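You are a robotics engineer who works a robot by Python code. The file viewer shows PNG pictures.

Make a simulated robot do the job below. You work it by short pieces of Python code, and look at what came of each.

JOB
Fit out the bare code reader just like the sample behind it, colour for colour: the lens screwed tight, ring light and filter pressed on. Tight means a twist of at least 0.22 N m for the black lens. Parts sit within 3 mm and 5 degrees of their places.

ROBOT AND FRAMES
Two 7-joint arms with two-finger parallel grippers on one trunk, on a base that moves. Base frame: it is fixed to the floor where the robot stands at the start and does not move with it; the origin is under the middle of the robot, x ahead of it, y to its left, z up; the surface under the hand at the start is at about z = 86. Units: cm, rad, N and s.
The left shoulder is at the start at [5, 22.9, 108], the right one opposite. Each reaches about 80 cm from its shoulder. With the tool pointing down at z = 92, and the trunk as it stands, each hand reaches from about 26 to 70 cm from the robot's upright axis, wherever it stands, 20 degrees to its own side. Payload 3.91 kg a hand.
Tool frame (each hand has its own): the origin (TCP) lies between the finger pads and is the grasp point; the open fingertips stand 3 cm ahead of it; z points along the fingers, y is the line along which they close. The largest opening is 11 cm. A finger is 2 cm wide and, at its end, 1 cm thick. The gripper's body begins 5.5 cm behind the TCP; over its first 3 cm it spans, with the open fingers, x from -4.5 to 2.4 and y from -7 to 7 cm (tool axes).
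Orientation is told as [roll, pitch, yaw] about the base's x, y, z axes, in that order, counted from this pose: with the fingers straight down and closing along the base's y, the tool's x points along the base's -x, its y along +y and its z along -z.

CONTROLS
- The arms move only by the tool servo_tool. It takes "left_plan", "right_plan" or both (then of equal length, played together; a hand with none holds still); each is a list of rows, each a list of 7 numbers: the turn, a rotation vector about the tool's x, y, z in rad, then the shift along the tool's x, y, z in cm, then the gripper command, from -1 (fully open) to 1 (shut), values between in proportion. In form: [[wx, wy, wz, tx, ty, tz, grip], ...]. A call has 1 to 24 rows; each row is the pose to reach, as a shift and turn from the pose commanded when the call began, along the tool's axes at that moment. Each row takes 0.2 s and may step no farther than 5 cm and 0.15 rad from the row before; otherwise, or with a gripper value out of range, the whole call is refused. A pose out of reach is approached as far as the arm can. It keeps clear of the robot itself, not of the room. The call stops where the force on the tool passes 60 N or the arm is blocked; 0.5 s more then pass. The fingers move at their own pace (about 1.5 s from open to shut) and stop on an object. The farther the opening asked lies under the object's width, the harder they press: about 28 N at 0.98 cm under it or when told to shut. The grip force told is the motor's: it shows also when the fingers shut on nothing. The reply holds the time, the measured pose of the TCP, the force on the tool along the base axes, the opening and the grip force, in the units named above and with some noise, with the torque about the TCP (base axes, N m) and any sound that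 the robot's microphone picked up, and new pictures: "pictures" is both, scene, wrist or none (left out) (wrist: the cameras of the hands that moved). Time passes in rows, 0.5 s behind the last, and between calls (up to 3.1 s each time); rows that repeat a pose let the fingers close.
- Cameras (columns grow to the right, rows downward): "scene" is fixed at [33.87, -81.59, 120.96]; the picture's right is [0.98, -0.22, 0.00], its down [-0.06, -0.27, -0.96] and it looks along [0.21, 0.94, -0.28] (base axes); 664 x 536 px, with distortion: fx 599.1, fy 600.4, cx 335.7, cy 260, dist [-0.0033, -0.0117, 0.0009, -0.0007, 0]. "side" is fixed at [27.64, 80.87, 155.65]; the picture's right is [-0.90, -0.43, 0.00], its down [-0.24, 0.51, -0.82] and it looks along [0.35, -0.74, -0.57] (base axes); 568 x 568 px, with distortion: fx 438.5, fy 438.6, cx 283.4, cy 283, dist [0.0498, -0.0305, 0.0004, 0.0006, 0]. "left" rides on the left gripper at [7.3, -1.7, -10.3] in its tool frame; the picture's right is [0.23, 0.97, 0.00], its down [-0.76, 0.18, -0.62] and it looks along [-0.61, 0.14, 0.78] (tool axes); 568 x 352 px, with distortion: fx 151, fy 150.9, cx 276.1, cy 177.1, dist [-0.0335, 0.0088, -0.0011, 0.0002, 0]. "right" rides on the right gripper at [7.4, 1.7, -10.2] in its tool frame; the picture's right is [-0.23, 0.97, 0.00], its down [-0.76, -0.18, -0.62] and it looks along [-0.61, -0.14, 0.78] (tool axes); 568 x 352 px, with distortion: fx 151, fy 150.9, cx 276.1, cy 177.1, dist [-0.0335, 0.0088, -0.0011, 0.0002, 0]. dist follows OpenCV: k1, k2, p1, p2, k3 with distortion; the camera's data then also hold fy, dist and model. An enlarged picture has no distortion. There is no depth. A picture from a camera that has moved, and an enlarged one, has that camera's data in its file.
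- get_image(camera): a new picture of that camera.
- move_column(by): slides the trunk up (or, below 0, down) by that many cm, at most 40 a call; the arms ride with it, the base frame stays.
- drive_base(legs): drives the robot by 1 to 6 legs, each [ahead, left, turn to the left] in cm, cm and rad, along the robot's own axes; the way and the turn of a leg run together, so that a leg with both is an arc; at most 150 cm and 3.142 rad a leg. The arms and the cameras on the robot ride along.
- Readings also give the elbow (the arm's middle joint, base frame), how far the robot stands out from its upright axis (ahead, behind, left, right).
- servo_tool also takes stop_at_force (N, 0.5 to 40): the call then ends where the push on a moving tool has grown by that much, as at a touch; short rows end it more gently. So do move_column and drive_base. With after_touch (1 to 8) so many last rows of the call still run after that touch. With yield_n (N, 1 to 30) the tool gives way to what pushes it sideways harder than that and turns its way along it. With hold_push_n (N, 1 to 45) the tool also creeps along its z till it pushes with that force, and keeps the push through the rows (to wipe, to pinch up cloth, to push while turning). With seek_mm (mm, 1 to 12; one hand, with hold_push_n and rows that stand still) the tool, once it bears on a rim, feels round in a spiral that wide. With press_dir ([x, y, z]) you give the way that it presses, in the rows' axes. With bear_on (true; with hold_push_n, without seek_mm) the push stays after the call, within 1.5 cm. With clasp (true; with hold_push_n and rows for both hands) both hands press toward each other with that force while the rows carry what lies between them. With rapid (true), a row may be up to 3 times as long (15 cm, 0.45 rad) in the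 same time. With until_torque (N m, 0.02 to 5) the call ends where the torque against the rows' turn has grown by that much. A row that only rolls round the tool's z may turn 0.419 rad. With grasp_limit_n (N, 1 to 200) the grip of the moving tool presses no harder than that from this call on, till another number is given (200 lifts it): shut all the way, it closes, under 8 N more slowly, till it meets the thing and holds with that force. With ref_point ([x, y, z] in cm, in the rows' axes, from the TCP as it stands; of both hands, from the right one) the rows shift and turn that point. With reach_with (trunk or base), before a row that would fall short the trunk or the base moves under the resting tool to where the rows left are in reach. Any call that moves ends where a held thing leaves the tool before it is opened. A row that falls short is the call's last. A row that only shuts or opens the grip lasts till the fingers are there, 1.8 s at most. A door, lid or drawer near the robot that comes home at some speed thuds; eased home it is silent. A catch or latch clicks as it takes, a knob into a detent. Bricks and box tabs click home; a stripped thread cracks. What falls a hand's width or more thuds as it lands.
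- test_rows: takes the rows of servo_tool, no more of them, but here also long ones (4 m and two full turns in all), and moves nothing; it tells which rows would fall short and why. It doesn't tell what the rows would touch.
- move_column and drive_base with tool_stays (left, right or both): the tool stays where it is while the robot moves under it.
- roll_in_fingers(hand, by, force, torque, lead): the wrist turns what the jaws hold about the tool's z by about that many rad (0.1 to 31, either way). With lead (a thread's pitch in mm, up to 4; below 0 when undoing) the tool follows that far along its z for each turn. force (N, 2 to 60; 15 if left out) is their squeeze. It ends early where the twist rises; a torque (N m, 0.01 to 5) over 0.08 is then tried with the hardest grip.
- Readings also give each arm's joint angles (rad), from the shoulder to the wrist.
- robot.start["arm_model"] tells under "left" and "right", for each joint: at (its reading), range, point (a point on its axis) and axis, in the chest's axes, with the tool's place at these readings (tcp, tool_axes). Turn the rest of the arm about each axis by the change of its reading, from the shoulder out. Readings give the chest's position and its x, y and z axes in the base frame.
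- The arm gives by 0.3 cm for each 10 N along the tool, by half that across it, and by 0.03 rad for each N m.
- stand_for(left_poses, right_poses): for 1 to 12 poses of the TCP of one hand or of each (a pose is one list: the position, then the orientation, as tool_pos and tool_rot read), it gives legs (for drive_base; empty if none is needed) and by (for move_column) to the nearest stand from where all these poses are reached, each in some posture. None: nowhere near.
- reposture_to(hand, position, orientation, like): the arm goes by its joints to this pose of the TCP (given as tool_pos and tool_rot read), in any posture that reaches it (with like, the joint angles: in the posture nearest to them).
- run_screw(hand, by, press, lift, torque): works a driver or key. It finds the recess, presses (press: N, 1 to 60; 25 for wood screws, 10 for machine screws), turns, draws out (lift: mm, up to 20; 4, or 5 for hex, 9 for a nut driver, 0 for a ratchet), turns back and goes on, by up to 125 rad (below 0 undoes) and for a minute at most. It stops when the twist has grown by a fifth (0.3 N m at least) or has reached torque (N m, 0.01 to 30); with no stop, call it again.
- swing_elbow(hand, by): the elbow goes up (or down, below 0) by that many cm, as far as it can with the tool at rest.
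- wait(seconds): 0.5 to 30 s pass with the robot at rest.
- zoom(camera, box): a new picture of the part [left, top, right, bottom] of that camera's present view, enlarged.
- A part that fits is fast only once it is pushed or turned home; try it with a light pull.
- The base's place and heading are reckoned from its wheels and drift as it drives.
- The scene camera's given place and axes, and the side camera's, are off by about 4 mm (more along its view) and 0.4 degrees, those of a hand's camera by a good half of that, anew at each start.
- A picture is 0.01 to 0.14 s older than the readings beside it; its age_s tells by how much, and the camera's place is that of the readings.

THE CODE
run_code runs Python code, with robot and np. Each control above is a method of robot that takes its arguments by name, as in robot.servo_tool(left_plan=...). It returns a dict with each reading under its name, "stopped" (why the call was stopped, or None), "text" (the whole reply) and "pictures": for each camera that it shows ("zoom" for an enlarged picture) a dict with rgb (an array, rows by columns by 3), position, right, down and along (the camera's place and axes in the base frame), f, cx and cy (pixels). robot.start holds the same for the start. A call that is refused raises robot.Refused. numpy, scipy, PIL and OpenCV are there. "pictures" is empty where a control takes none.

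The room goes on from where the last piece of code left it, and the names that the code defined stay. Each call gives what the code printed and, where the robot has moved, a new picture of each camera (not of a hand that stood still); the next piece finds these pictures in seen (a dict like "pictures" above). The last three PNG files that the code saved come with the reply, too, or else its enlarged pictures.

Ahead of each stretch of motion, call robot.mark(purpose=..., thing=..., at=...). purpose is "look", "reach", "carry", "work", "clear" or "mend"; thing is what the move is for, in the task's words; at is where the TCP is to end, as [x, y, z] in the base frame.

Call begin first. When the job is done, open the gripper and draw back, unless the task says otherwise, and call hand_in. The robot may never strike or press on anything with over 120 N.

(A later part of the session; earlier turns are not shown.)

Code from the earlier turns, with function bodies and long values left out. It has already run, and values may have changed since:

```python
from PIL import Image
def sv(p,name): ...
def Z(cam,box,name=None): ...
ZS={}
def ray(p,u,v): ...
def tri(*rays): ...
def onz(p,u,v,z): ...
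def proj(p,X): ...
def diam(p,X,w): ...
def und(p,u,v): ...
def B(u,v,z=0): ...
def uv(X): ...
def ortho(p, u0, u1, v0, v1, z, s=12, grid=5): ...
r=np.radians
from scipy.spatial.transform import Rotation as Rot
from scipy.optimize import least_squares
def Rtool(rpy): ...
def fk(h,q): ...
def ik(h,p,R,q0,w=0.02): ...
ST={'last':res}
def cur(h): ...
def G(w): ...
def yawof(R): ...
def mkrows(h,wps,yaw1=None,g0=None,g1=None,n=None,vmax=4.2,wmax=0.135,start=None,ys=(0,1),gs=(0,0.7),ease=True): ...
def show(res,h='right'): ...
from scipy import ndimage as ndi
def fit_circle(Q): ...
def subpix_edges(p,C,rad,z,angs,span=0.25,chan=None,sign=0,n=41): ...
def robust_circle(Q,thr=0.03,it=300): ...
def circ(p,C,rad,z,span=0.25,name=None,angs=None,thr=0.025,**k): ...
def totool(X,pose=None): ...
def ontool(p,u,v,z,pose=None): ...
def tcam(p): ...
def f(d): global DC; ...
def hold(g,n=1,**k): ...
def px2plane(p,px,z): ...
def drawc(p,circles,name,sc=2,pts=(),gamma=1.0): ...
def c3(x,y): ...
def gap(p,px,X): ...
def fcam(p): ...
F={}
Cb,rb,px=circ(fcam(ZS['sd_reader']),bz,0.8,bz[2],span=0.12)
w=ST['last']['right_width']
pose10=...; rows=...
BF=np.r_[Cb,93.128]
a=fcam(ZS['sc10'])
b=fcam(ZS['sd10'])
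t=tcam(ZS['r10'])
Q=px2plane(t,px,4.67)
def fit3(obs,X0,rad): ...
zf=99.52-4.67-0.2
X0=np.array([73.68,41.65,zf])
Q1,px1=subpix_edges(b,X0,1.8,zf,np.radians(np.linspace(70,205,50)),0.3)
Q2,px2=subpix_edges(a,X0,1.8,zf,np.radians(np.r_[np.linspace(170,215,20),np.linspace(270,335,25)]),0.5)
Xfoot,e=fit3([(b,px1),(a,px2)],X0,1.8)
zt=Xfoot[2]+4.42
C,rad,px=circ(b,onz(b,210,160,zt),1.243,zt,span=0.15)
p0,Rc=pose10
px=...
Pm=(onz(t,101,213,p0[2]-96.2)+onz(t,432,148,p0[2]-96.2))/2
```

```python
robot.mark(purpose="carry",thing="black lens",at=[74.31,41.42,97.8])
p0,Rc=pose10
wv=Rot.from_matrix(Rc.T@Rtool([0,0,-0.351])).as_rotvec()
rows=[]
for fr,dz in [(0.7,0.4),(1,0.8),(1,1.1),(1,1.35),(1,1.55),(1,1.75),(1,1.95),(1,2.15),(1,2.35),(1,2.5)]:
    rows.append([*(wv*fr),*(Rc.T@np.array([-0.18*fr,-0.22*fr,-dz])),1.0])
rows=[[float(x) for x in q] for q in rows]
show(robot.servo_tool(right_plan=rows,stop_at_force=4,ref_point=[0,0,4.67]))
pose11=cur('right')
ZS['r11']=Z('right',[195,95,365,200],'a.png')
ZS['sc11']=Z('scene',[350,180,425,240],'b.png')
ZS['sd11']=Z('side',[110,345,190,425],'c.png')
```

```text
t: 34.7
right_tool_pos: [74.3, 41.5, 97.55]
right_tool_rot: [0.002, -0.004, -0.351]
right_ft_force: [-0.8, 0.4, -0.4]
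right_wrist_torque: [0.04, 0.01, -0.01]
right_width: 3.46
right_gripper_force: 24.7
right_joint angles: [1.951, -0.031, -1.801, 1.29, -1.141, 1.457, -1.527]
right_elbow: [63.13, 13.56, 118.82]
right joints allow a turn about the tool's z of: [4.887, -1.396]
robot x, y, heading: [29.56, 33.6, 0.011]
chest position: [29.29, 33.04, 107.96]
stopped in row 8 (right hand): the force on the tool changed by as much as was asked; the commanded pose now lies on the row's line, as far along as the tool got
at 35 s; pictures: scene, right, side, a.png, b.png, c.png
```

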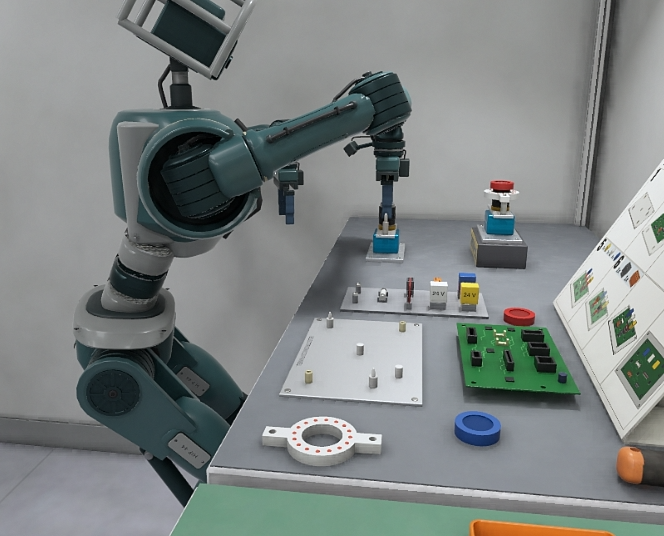

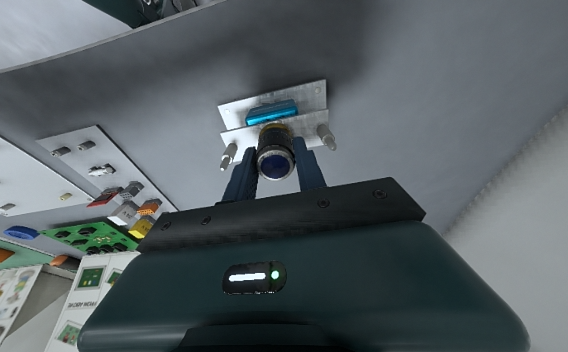

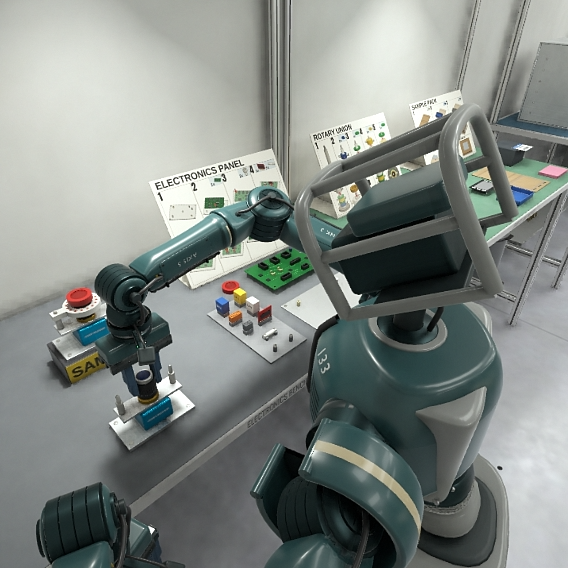

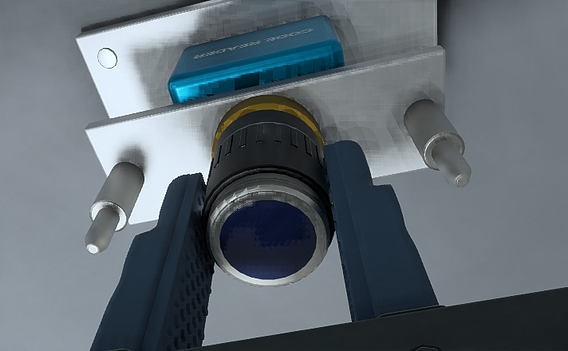

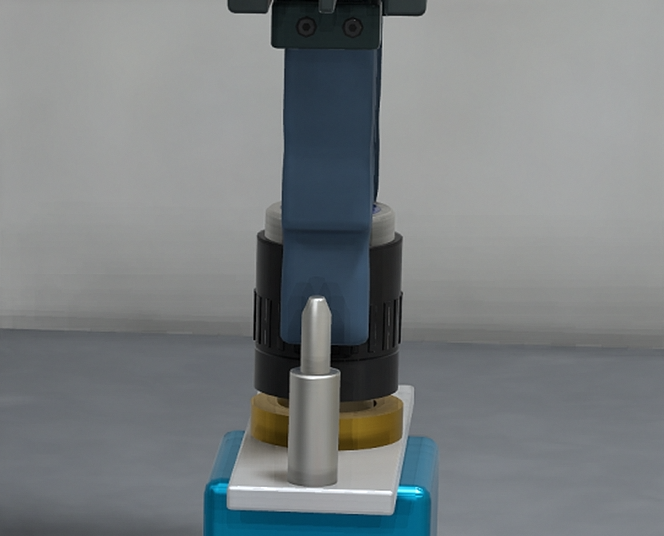

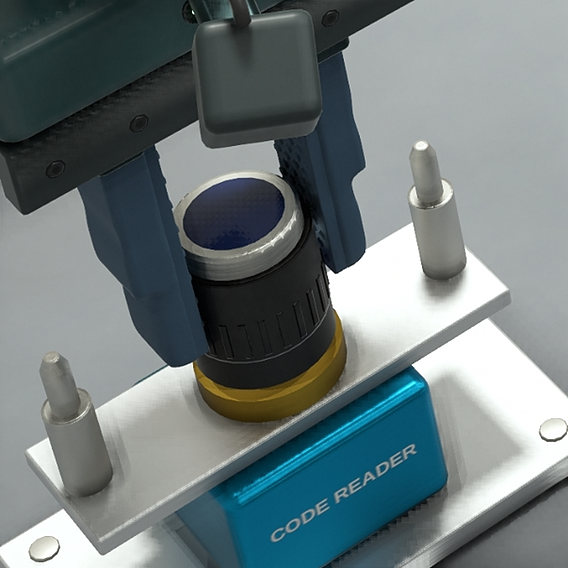

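```python
robot.mark(purpose="work",thing="black lens",at=[74.3,41.5,97.2])
angs=[0.15,0.45]+[0.45+0.32*i for i in range(1,13)]+[4.45]
rows=[[0,0,float(x),0,0,0,1.0] for x in angs]
show(robot.servo_tool(right_plan=rows,hold_push_n=5,until_torque=0.15))
pose12=cur('right')
ZS['r12']=Z('right',[195,95,365,200],'a.png')
ZS['sc12']=Z('scene',[350,180,425,240],'b.png')
ZS['sd12']=Z('side',[110,345,190,425],'c.png')
```

```text
t: 38.1
right_tool_pos: [74.29, 41.59, 97.49]
right_tool_rot: [0.0, 0.003, 1.478]
right_ft_force: [-0.3, 1.0, 3.8]
right_wrist_torque: [-0.02, 0.03, 0.01]
right_width: 3.45
right_gripper_force: 24.7
right_joint angles: [2.327, -0.244, -2.353, 1.286, -0.457, 1.14, 2.606]
right_elbow: [57.11, 19.4, 127.38]
right joints allow a turn about the tool's z of: [0.524, -5.934]
robot x, y, heading: [29.56, 33.61, 0.011]
chest position: [29.28, 33.07, 107.96]
at 38 s; pictures: scene, right, side, a.png, b.png, c.png
```

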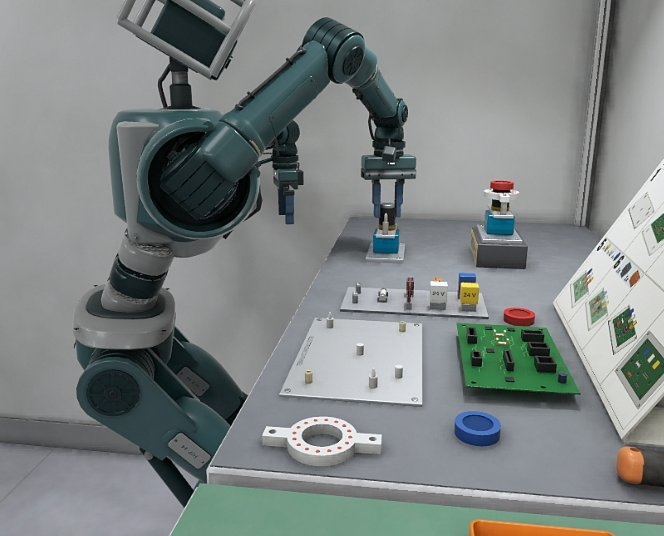

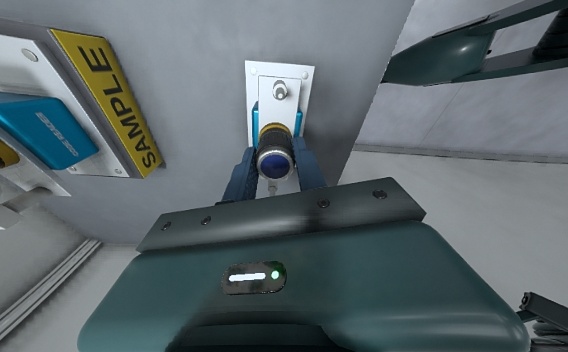

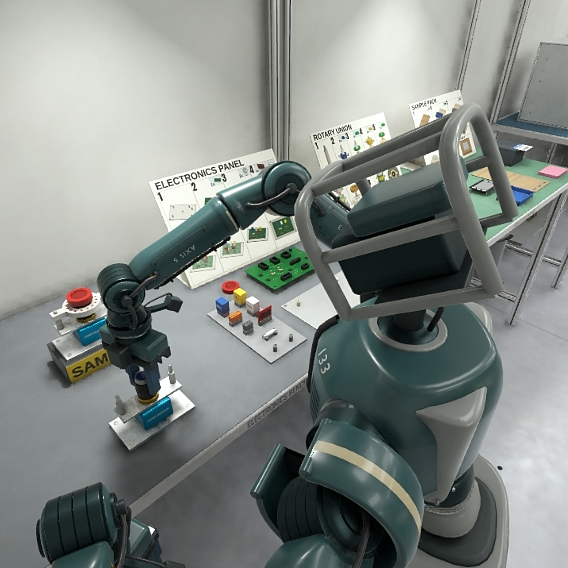

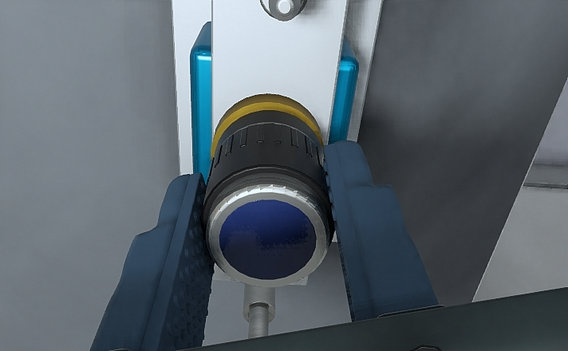

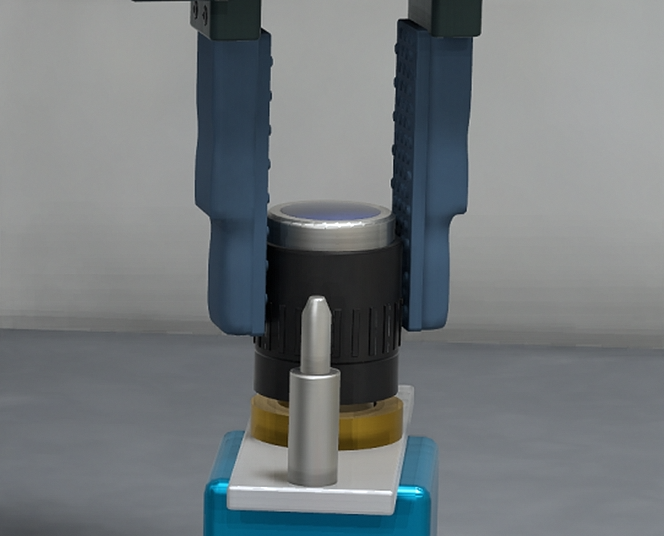

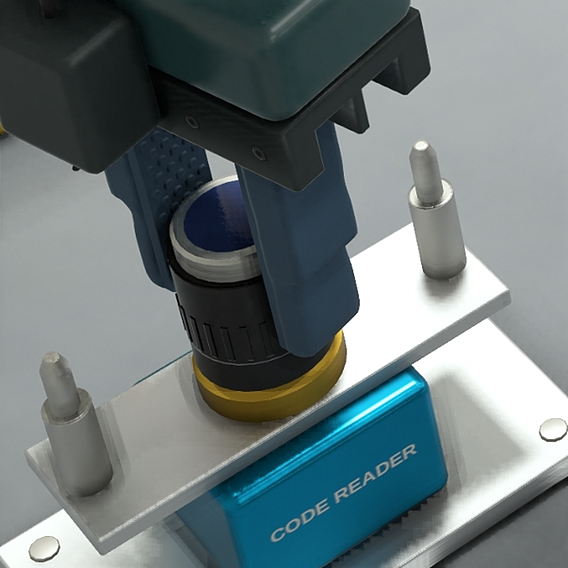

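```python
def edge_y(p,x0,x1,y0,y1):
    im=p['rgb'].astype(float)[y0:y1,x0:x1].mean(2).mean(1);g=ndi.gaussian_filter1d(im,0.8,order=1)
    i=np.argmax(g[1:-1])+1;return y0+i+(g[i-1]-g[i+1])/(2*(g[i-1]-2*g[i]+g[i+1]))
for k in ('sc11','sc12'):
    print(k,[round(edge_y(ZS[k],x,x+6,385,412),2) for x in (265,275,345,355,380)])
im=np.hstack([ZS[k]['rgb'][340:460,235:420] for k in ('sc11','sc12')])
Image.fromarray(np.clip((im/255)**0.7*255,0,255).astype(np.uint8)).resize((1480,480),Image.BICUBIC).save('a.png')
print(ZS['sc12']['f']/((BF-ZS['sc12']['position'])@ZS['sc12']['along']))
```

```text
sc11 [np.float64(394.26), np.float64(396.64), np.float64(401.15), np.float64(410.42), np.float64(396.77)]
sc12 [np.float64(397.05), np.float64(399.5), np.float64(404.39), np.float64(410.43), np.float64(399.49)]
40.27920713480937
at 38 s; pictures: a.png
```

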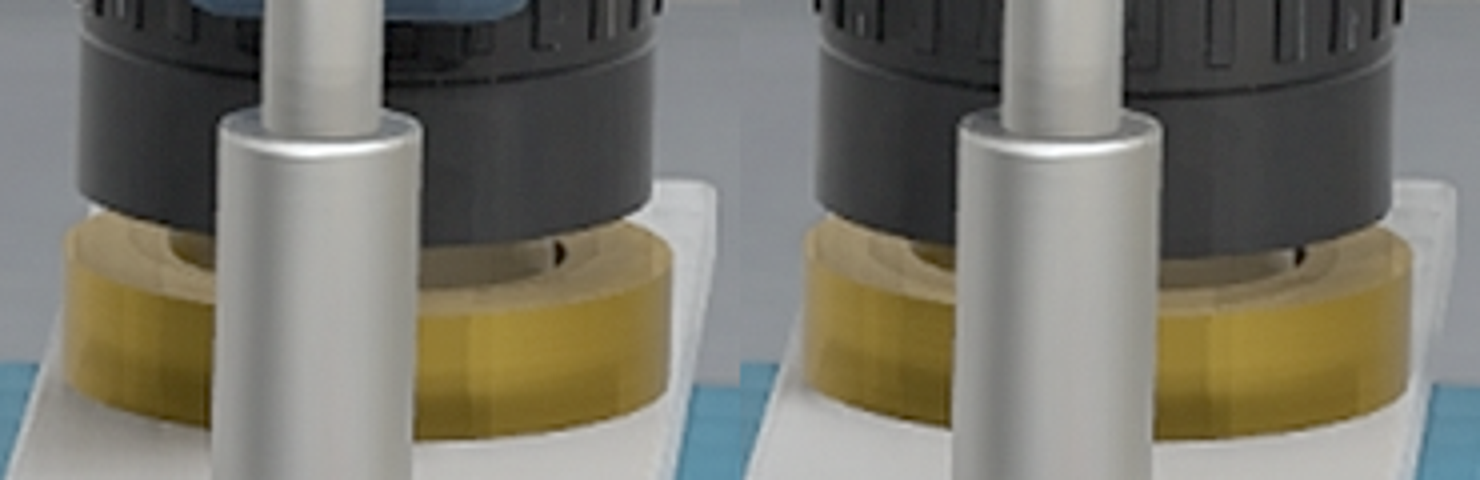

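```python
robot.mark(purpose="work",thing="black lens",at=[74.3,41.5,97.15])
res=robot.roll_in_fingers(hand='right',by=28,force=20,torque=0.3,lead=1.0)
show(res)
print({k:v for k,v in res.items() if not k.startswith(('left','right','text','chest'))})
ZS['r13']=Z('right',[195,95,365,200],'a.png')
ZS['sc13']=Z('scene',[350,180,425,240],'b.png')
ZS['sd13']=Z('side',[110,345,190,425],'c.png')
```

```text
t: 98.2
right_tool_pos: [74.24, 41.58, 97.13]
right_tool_rot: [0.011, -0.003, 1.286]
right_ft_force: [0.4, -0.5, -0.5]
right_mean force: [-0.07, -0.12, -0.05]
right_wrist_torque: [0.0, -0.01, -0.01]
right_width: 5.39
right_gripper_force: 0.2
right_joint angles: [2.112, -0.094, -2.04, 1.281, -0.869, 1.3, 3.007]
right_elbow: [61.42, 15.41, 123.04]
robot x, y, heading: [29.57, 33.6, 0.011]
chest position: [29.3, 33.04, 107.94]
fingers rolled: 15.882
strokes: 6
{'stopped': None, 't': 98.2, 'trunk travel left (down, up)': [-30.0, 20.3], 'robot x, y, heading': [29.57, 33.6, 0.011], 'stands out': [51.2, 29.5, 60.3, 29.5], 'fingers rolled': 15.882, 'strokes': 6, 'pictures': {}}
at 98 s; pictures: scene, right, side, a.png, b.png, c.png
```

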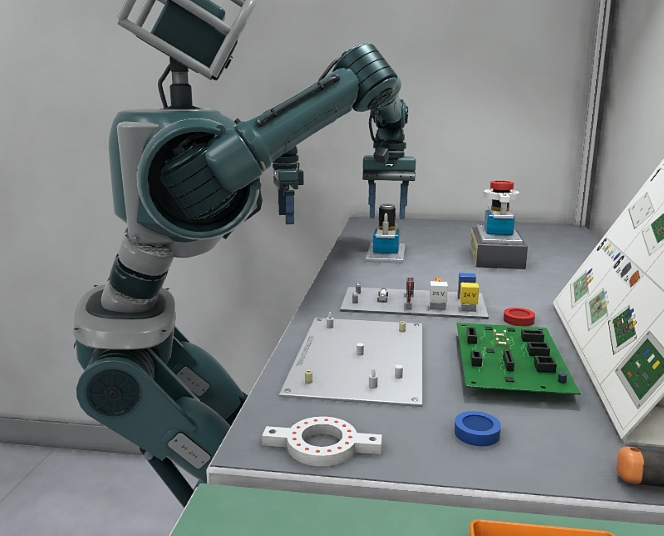

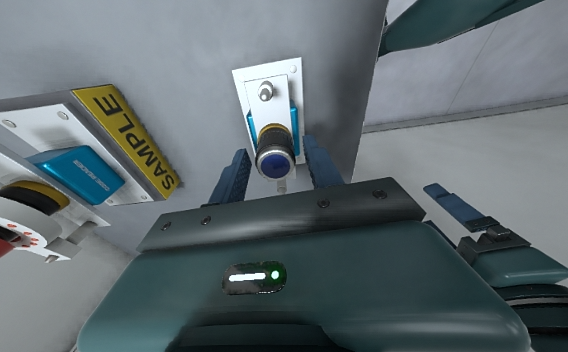

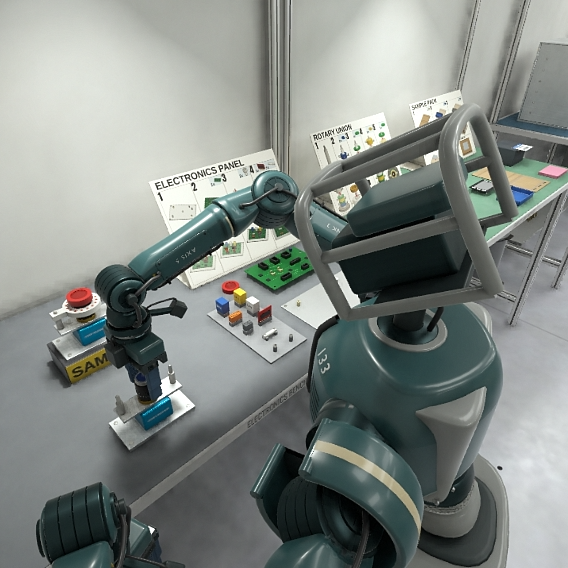

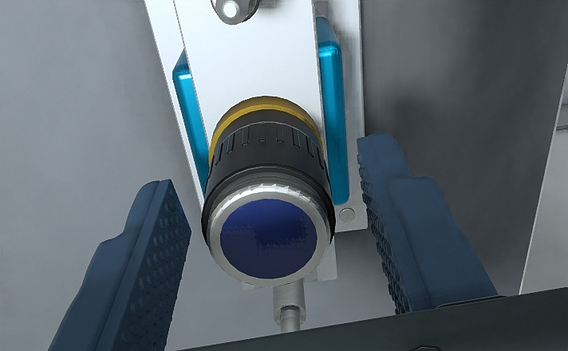

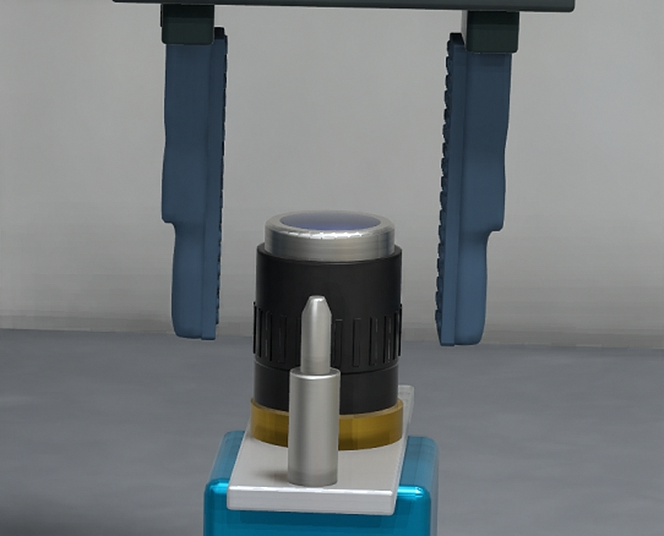

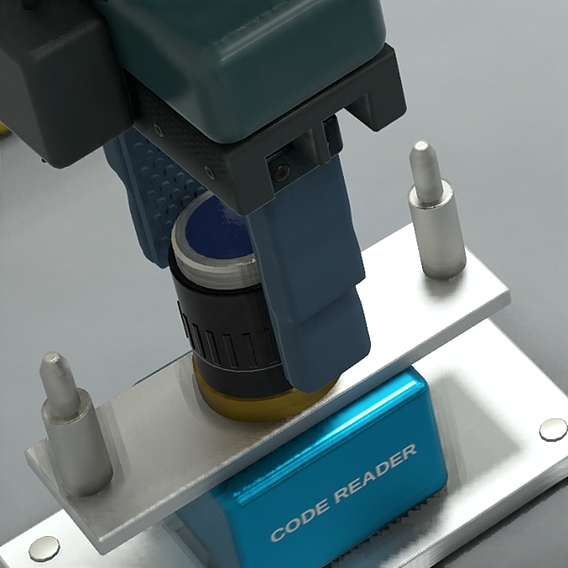

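```python
print([round(edge_y(ZS['sc13'],x,x+6,398,420),2) for x in (265,275,345,380)])
robot.mark(purpose="work",thing="black lens",at=[74.3,41.5,97.05])
res=robot.roll_in_fingers(hand='right',by=12,force=20,torque=0.3,lead=1.0)
show(res)
ZS['r14']=Z('right',[195,95,365,200],'a.png')
ZS['sc14']=Z('scene',[350,180,425,240],'b.png')
ZS['sd14']=Z('side',[110,345,190,425],'c.png')
print([round(edge_y(ZS['sc14'],x,x+6,398,424),2) for x in (265,275,345,380)])
```

```text
[np.float64(407.32), np.float64(409.71), np.float64(414.14), np.float64(409.44)]
t: 130.9
right_tool_pos: [74.3, 41.67, 97.04]
right_tool_rot: [-0.001, -0.009, -2.82]
right_ft_force: [-0.6, 0.4, 0.4]
right_mean force: [0.05, 0.01, -0.16]
right_wrist_torque: [0.01, 0.0, -0.02]
right_width: 5.37
right_gripper_force: 0.0
right_joint angles: [1.874, -0.024, -1.714, 1.278, -1.227, 1.525, 0.958]
right_elbow: [64.0, 13.42, 116.89]
robot x, y, heading: [29.57, 33.6, 0.011]
chest position: [29.3, 33.04, 107.94]
fingers rolled: 4.957
strokes: 4
stopped: the twist at the wrist rose to the torque asked for
[np.float64(411.18), np.float64(413.38), np.float64(418.37), np.float64(414.59)]
at 131 s; pictures: scene, right, side, a.png, b.png, c.png
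```

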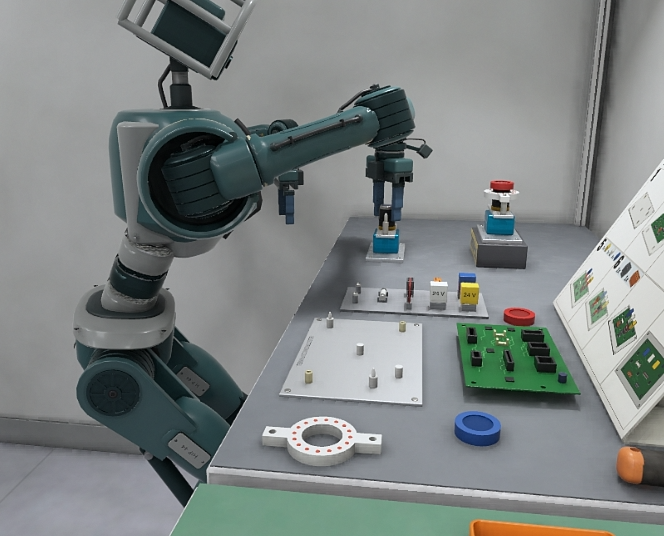

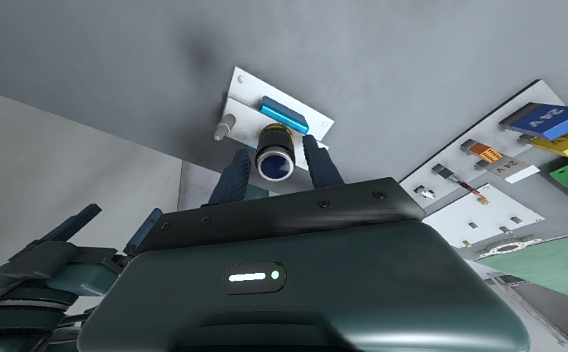

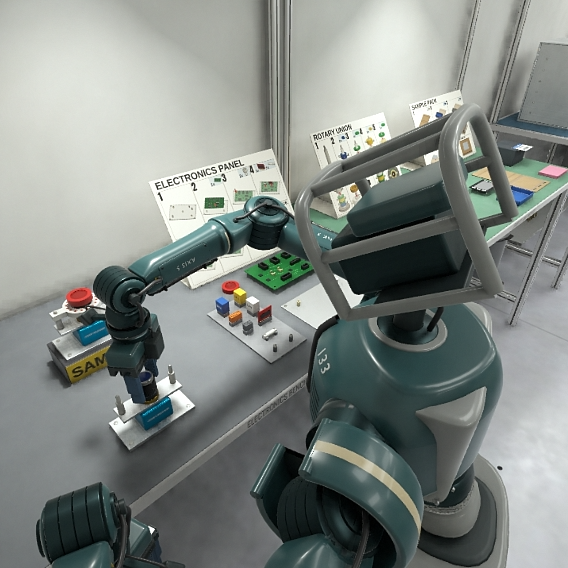

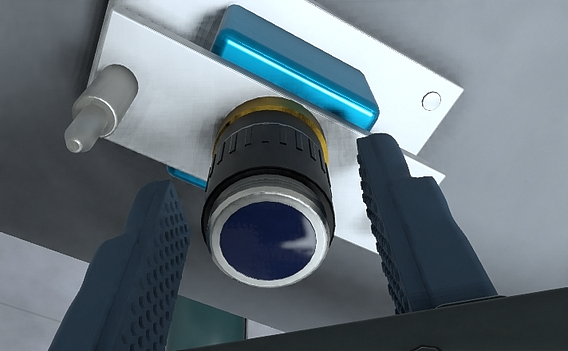

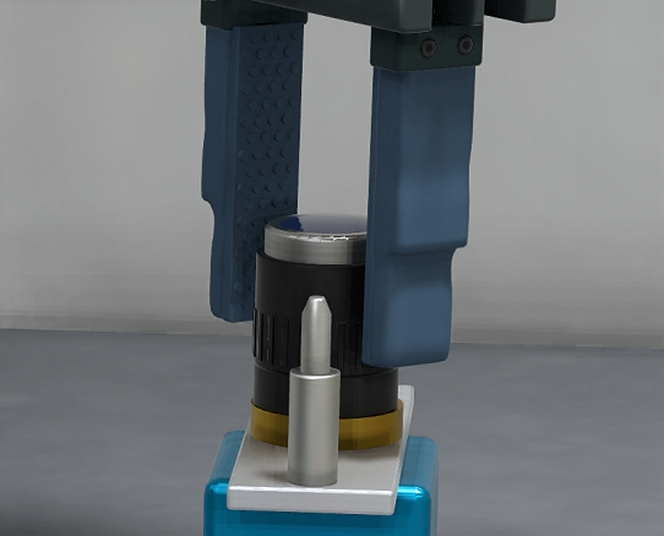

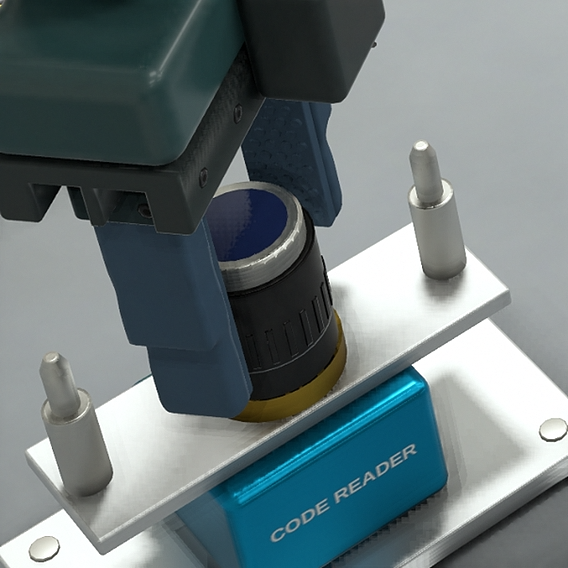

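```python
robot.mark(purpose="clear",thing="black lens",at=[74.3,41.6,101.5])
g=G(5.4)
show(robot.servo_tool(right_plan=[[0,0,0,0,0,-1.2,g],[0,0,0,0,0,-3.2,g],[0,0,0,0,0,-4.6,g]]))
YG=r(160.3)
robot.mark(purpose="reach",thing="ring light",at=[45.35,-28.6,89.2])
rows=mkrows('right',[B(57.5,56,102.3),B(62,24,101),B(54,-7,96.5),[45.35,-28.6,91.8]],YG,g,G(9.0),vmax=4.7,gs=(0.2,0.8))
print(len(rows),robot.test_rows(right_plan=rows)['text'])
show(robot.servo_tool(right_plan=rows))
pose15=cur('right')
ZS['r15']=Z('right',[190,65,370,200],'a.png')
ZS['sc15']=Z('scene',[245,350,400,480],'b.png')
ZS['sd15']=Z('side',[110,345,190,425],'c.png')
```

```text
t: 132.0
right_tool_pos: [74.21, 41.42, 101.68]
right_tool_rot: [-0.001, -0.011, -2.82]
right_ft_force: [-0.1, -1.1, 0.2]
right_wrist_torque: [0.02, -0.01, 0.02]
right_width: 5.37
right_gripper_force: 0.1
right_joint angles: [1.941, -0.031, -1.662, 1.227, -1.178, 1.607, 0.937]
right_elbow: [63.5, 13.75, 118.84]
right joints allow a turn about the tool's z of: [2.443, -3.84]
robot x, y, heading: [29.57, 33.6, 0.011]
chest position: [29.3, 33.05, 107.94]
21 every row is in reach
t: 136.6
right_tool_pos: [45.56, -28.5, 91.75]
right_tool_rot: [-0.004, 0.001, 2.799]
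right_ft_force: [-0.8, -0.1, -0.4]
right_wrist_torque: [0.0, -0.02, 0.0]
right_width: 9.01
right_gripper_force: 0.0
right_joint angles: [1.534, 2.197, -1.48, 1.822, -1.531, 1.623, -0.021]
right_elbow: [18.29, -16.23, 109.18]
right joints allow a turn about the tool's z of: [2.967, -2.967]
robot x, y, heading: [29.56, 33.6, 0.011]
chest position: [29.24, 33.17, 108.17]
at 137 s; pictures: scene, right, side, a.png, b.png, c.png
```

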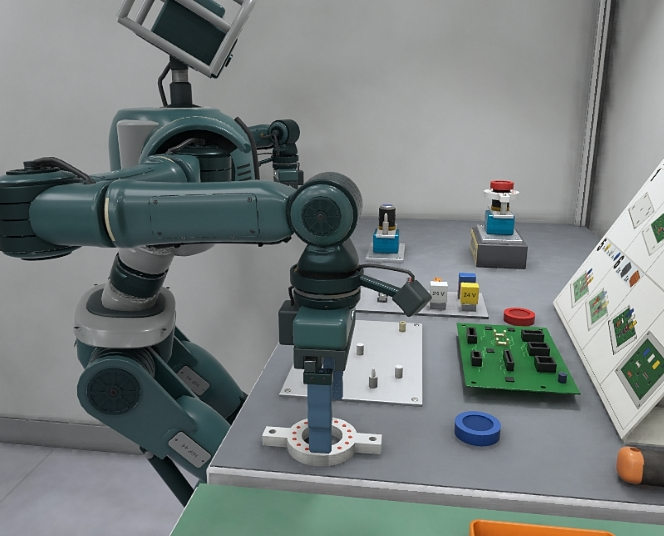

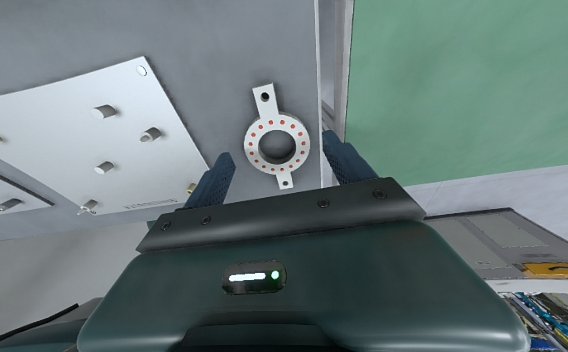

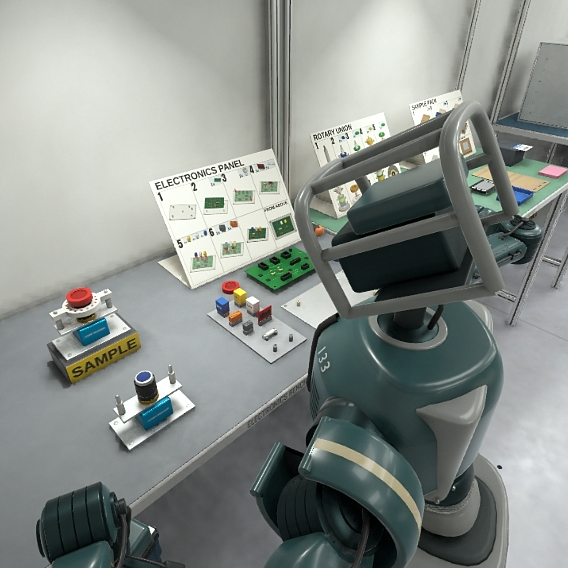

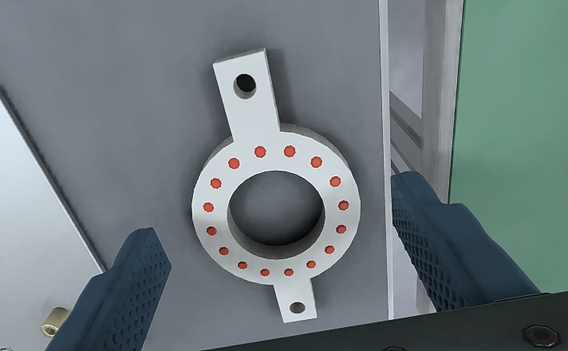

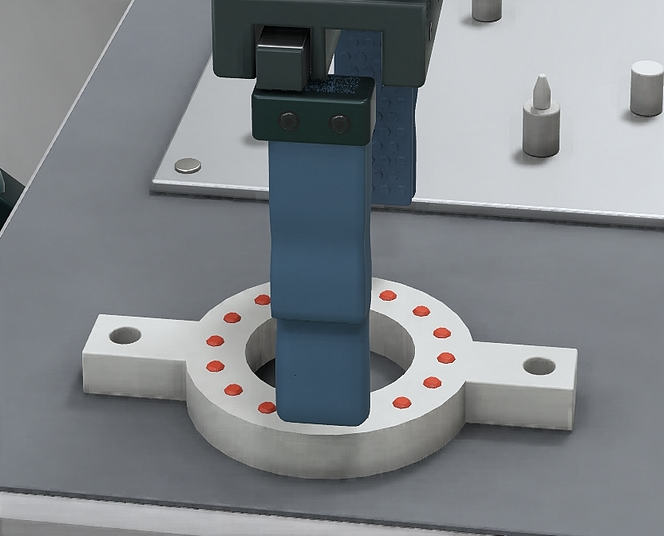

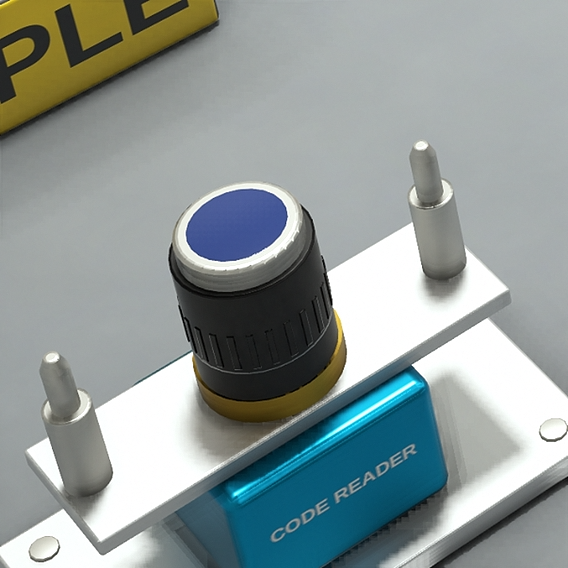

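```python
ZS['r15b']=Z('right',[215,72,335,195])
t=tcam(ZS['r15']);tb=tcam(ZS['r15b'])
for z in (4.45,4.6,4.75):
    X=onz(t,276,213,z);Ci,ri,px=circ(t,X,2.1,z,span=0.2,name='a.png');Co,ro,px=circ(t,X,3.55,z,span=0.2,name='b.png')
    h1=circ(t,onz(t,245,86,z),0.4,z,span=0.1,thr=0.015);h2=circ(t,onz(t,297,308,z),0.4,z,span=0.1,thr=0.015)
    print(z,Ci,round(ri,3),Co,round(ro,3),'holes',h1[0],round(h1[1],3),h2[0],round(h2[1],3),np.linalg.norm(h1[0]-h2[0]),np.arctan2(*(h1[0]-h2[0])[::-1]))
s=ZS['sc_ring']
Co,ro,px=circ(s,onz(s,330,246,86.91),3.55,86.91,span=0.3);print(Co,ro,len(px))
print(np.linalg.norm(onz(s,86,228,86.91)-onz(s,578,264,86.91)))
for z in np.arange(85.6,86.0,0.1): print(z,onz(s,617,340,z),onz(s,622,284,86.91))
```

```text
4.45 [-0.505  0.031] 2.098 [-0.508  0.035] 3.573 holes [4.665 0.107] 0.392 [-5.676 -0.04 ] 0.398 10.342154320478638 0.01425115682948161
4.6 [-0.582  0.014] 2.119 [-0.585  0.018] 3.609 holes [4.64  0.092] 0.395 [-5.805 -0.058] 0.402 10.446432543482883 0.01436116567643327
4.75 [-0.659 -0.003] 2.141 [-0.662  0.001] 3.645 holes [4.615 0.077] 0.4 [-5.931 -0.075] 0.406 10.547271506018998 0.014371756986456102
[ 44.327 -28.598] 3.570466613217253 81
10.350022577280706
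85.6 [ 49.786 -31.284  85.6  ] [ 49.857 -31.306  86.91 ]
85.69999999999999 [ 49.741 -31.427  85.7  ] [ 49.857 -31.306  86.91 ]
85.79999999999998 [ 49.696 -31.569  85.8  ] [ 49.857 -31.306  86.91 ]
85.89999999999998 [ 49.651 -31.711  85.9  ] [ 49.857 -31.306  86.91 ]
85.99999999999997 [ 49.606 -31.853  86.   ] [ 49.857 -31.306  86.91 ]
at 137 s; pictures: a.png, b.png
```

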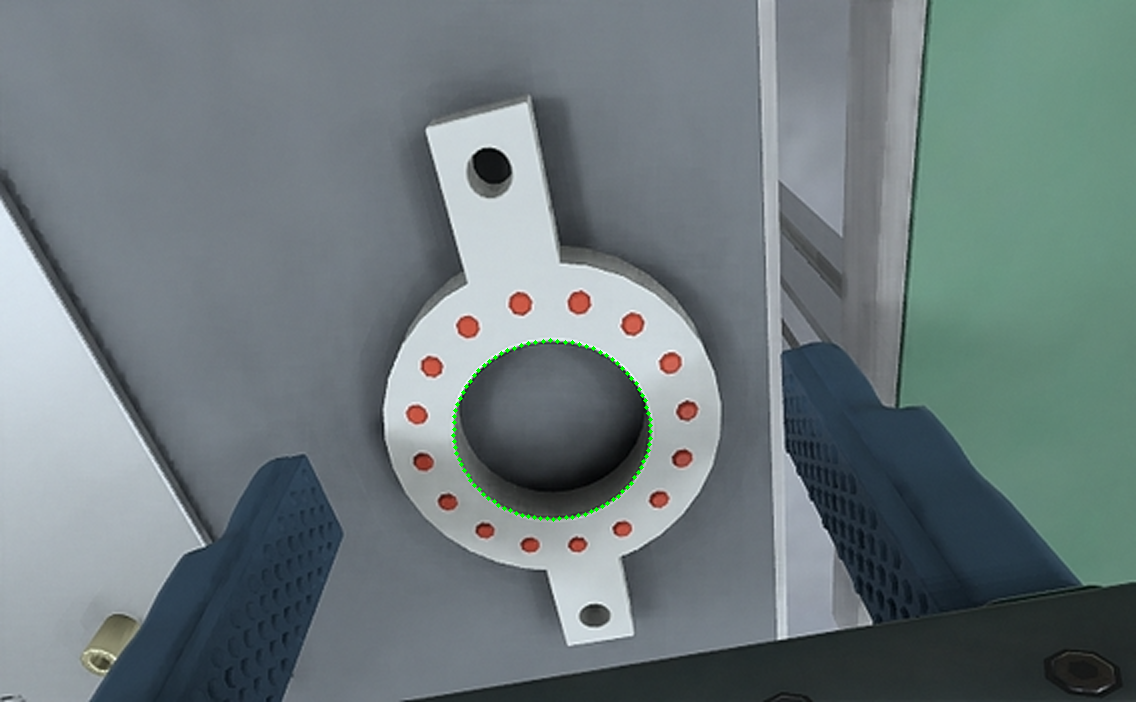

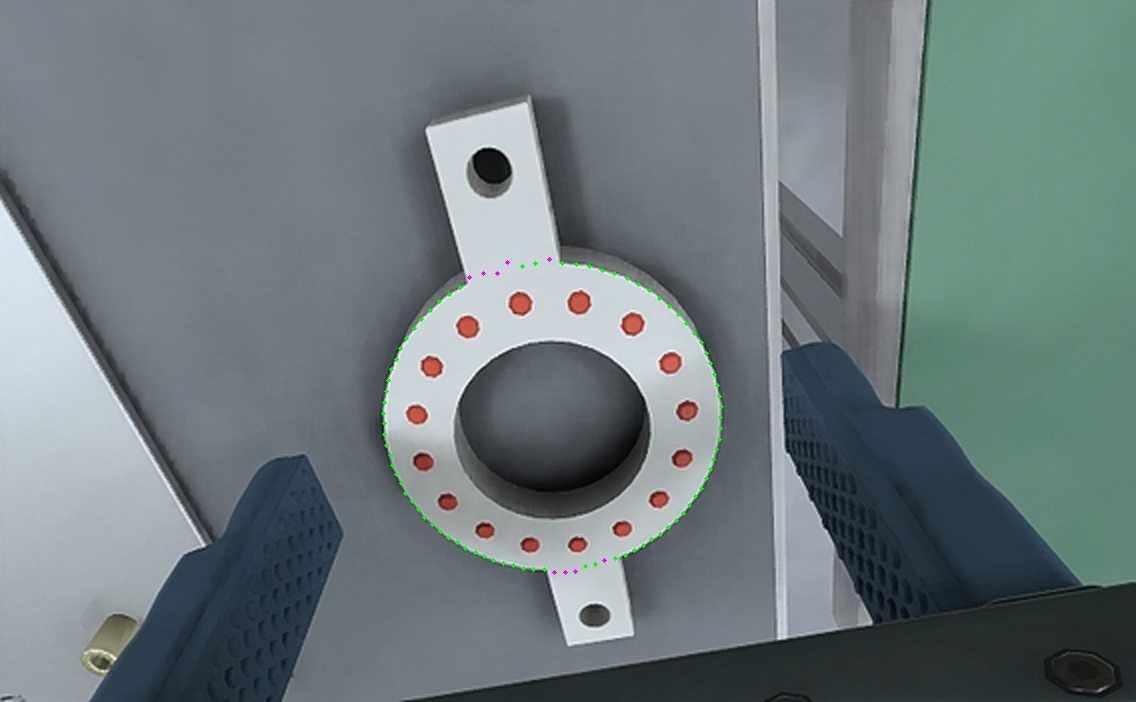

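```python
robot.mark(purpose="reach",thing="ring light",at=[45.08,-28.35,89.2])
p0,Rc=pose15
wv=Rot.from_matrix(Rc.T@Rtool([0,0,2.799-0.0143])).as_rotvec();print(wv)
rows=[]
for fr,dz,w in [(0.5,0.4,8.9),(1,1.2,8.7),(1,2.0,8.5),(1,2.45,8.4),(1,2.55,8.4)]:
    rows.append([float(x) for x in [*(wv*fr),-0.51*fr,0.03*fr,dz,G(w)]])
show(robot.servo_tool(right_plan=rows,stop_at_force=6))
def ringfit(p,z0,name=None):
    t=tcam(p);z=z0
    for it in range(3):
        Ci,ri,px=circ(t,[0,0] if it==0 else Ci,2.1,z,span=0.25 if it==0 else 0.15,name=name)
        Co,ro,px=circ(t,Ci,3.57,z,span=0.15)
        z=(z-t['position'][2])*(3.574+2.099)/(ro+ri)+t['position'][2]
    Ci,ri,px=circ(t,Ci,2.1,z,span=0.15)
    h1=circ(t,Ci+[5.17,0],0.395,z,span=0.2,thr=0.015)
    return Ci,z,h1[0],h1[1],np.arctan2(*(h1[0]-Ci)[::-1])
ZS['r16']=Z('right',[185,60,375,200])
print(ringfit(ZS['r16'],1.9,'a.png'))
ZS['sc16']=Z('scene',[245,370,400,490],'b.png')
```

```text
[-0.004 -0.001  0.014]
t: 138.2
right_tool_pos: [45.25, -28.37, 89.16]
right_tool_rot: [-0.001, -0.002, 2.787]
right_ft_force: [1.4, -1.1, 0.3]
right_wrist_torque: [0.01, -0.01, 0.0]
right_width: 8.43
right_gripper_force: 0.1
right_joint angles: [1.527, 2.211, -1.562, 1.838, -1.55, 1.543, -0.009]
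right_elbow: [17.82, -15.83, 109.07]
right joints allow a turn about the tool's z of: [2.967, -2.967]
robot x, y, heading: [29.57, 33.6, 0.011]
chest position: [29.25, 33.17, 108.17]
(array([-0.005,  0.058]), np.float64(1.8792335779941212), array([5.165, 0.057]), np.float64(0.39264796353648906), np.float64(-0.00025632204075636174))
at 138 s; pictures: scene, right, side, a.png, b.png
```

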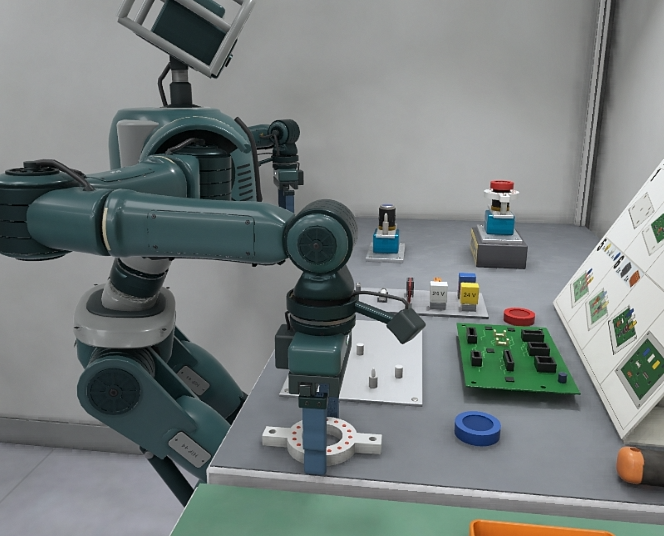

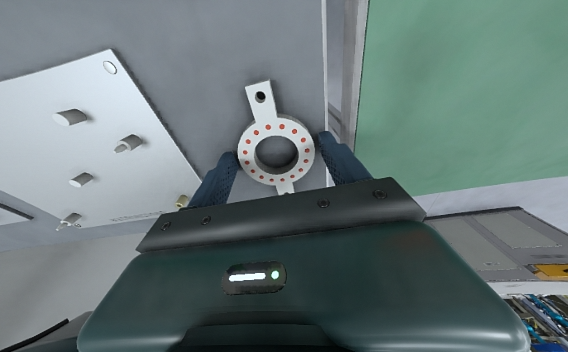

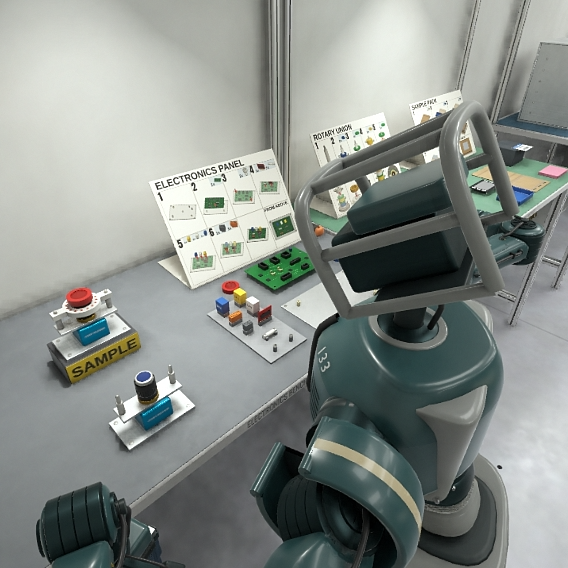

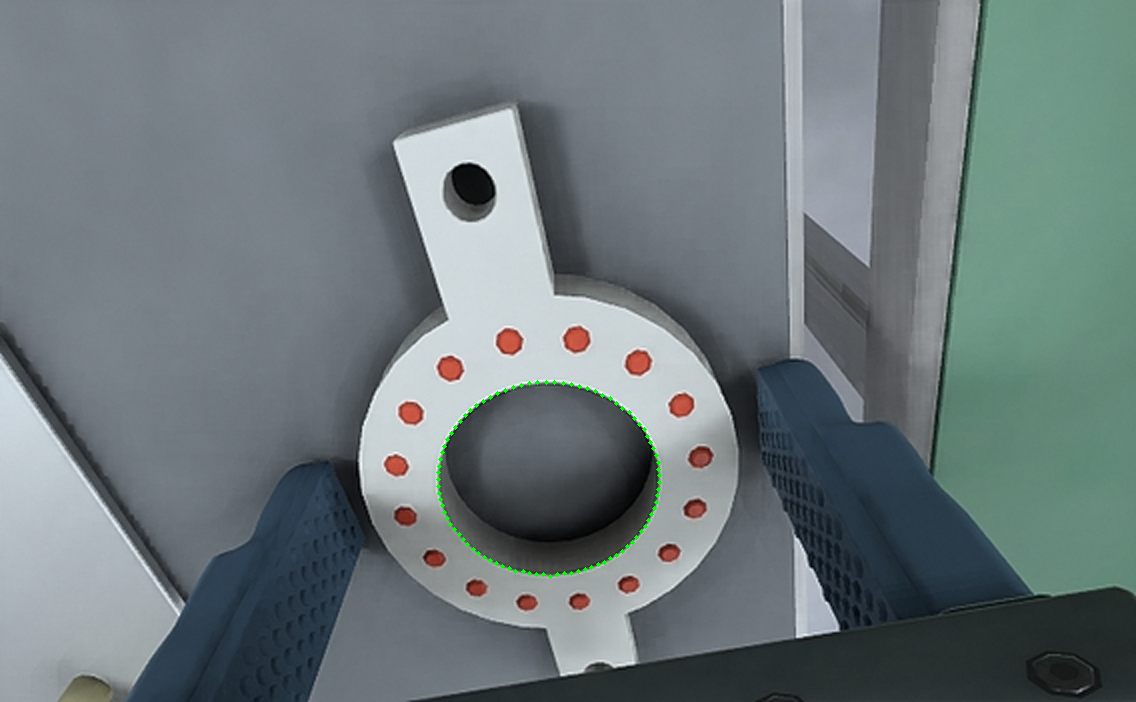

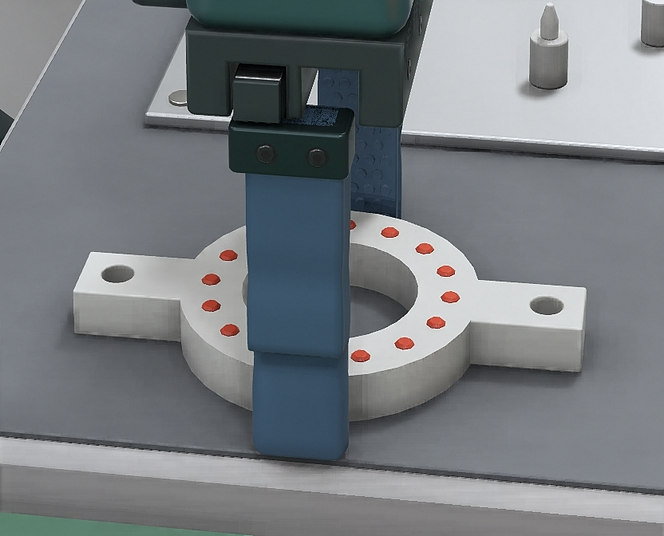

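```python
robot.mark(purpose="reach",thing="ring light",at=[45.25,-28.37,89.16])
show(robot.servo_tool(right_plan=[[0,0,0,0,0.04,0,1.0]],grasp_limit_n=200))
w=ST['last']['right_width']
if 6.6<w<7.3 and ST['last']['right_gripper_force']>8:
    robot.mark(purpose="carry",thing="ring light",at=[74.3,41.5,97.55])
    YR2=-1.933
    rows=mkrows('right',[[45.9,-27.6,93.5],B(61,22,101.5),B(57,54,103.4),B(55.4,63.8,103),[74.2,41.5,100.9]],YR2,1.0,vmax=4.7,ys=(0.08,0.85))
    print(len(rows),robot.test_rows(right_plan=rows)['text'])
    show(robot.servo_tool(right_plan=rows))
    pose17=cur('right')
    ZS['r17']=Z('right',[185,60,375,200],'a.png')
    ZS['sc17']=Z('scene',[345,175,430,244],'b.png')
    ZS['sd17']=Z('side',[100,335,195,430],'c.png')
```

```text
t: 139.2
right_tool_pos: [45.03, -28.38, 89.2]
right_tool_rot: [-0.001, -0.004, 2.787]
right_ft_force: [0.0, 0.1, -0.1]
right_wrist_torque: [-0.05, -0.01, -0.01]
right_width: 7.1
right_gripper_force: 28.1
right_joint angles: [1.527, 2.211, -1.562, 1.834, -1.55, 1.541, -0.01]
right_elbow: [17.82, -15.83, 109.07]
right joints allow a turn about the tool's z of: [2.967, -2.967]
robot x, y, heading: [29.57, 33.6, 0.011]
chest position: [29.26, 33.17, 108.17]
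24 every row is in reach
t: 144.5
right_tool_pos: [74.32, 41.5, 100.57]
right_tool_rot: [0.006, -0.001, -1.934]
right_ft_force: [-0.4, 0.4, 0.0]
right_wrist_torque: [-0.03, -0.02, -0.02]
right_width: 7.1
right_gripper_force: 28.1
right_joint angles: [1.805, -0.026, -1.506, 1.25, -1.372, 1.702, 0.098]
right_elbow: [64.87, 13.44, 115.39]
right joints allow a turn about the tool's z of: [2.967, -2.967]
robot x, y, heading: [29.57, 33.6, 0.011]
chest position: [29.19, 33.13, 108.11]
at 144 s; pictures: scene, right, side, a.png, b.png, c.png
```

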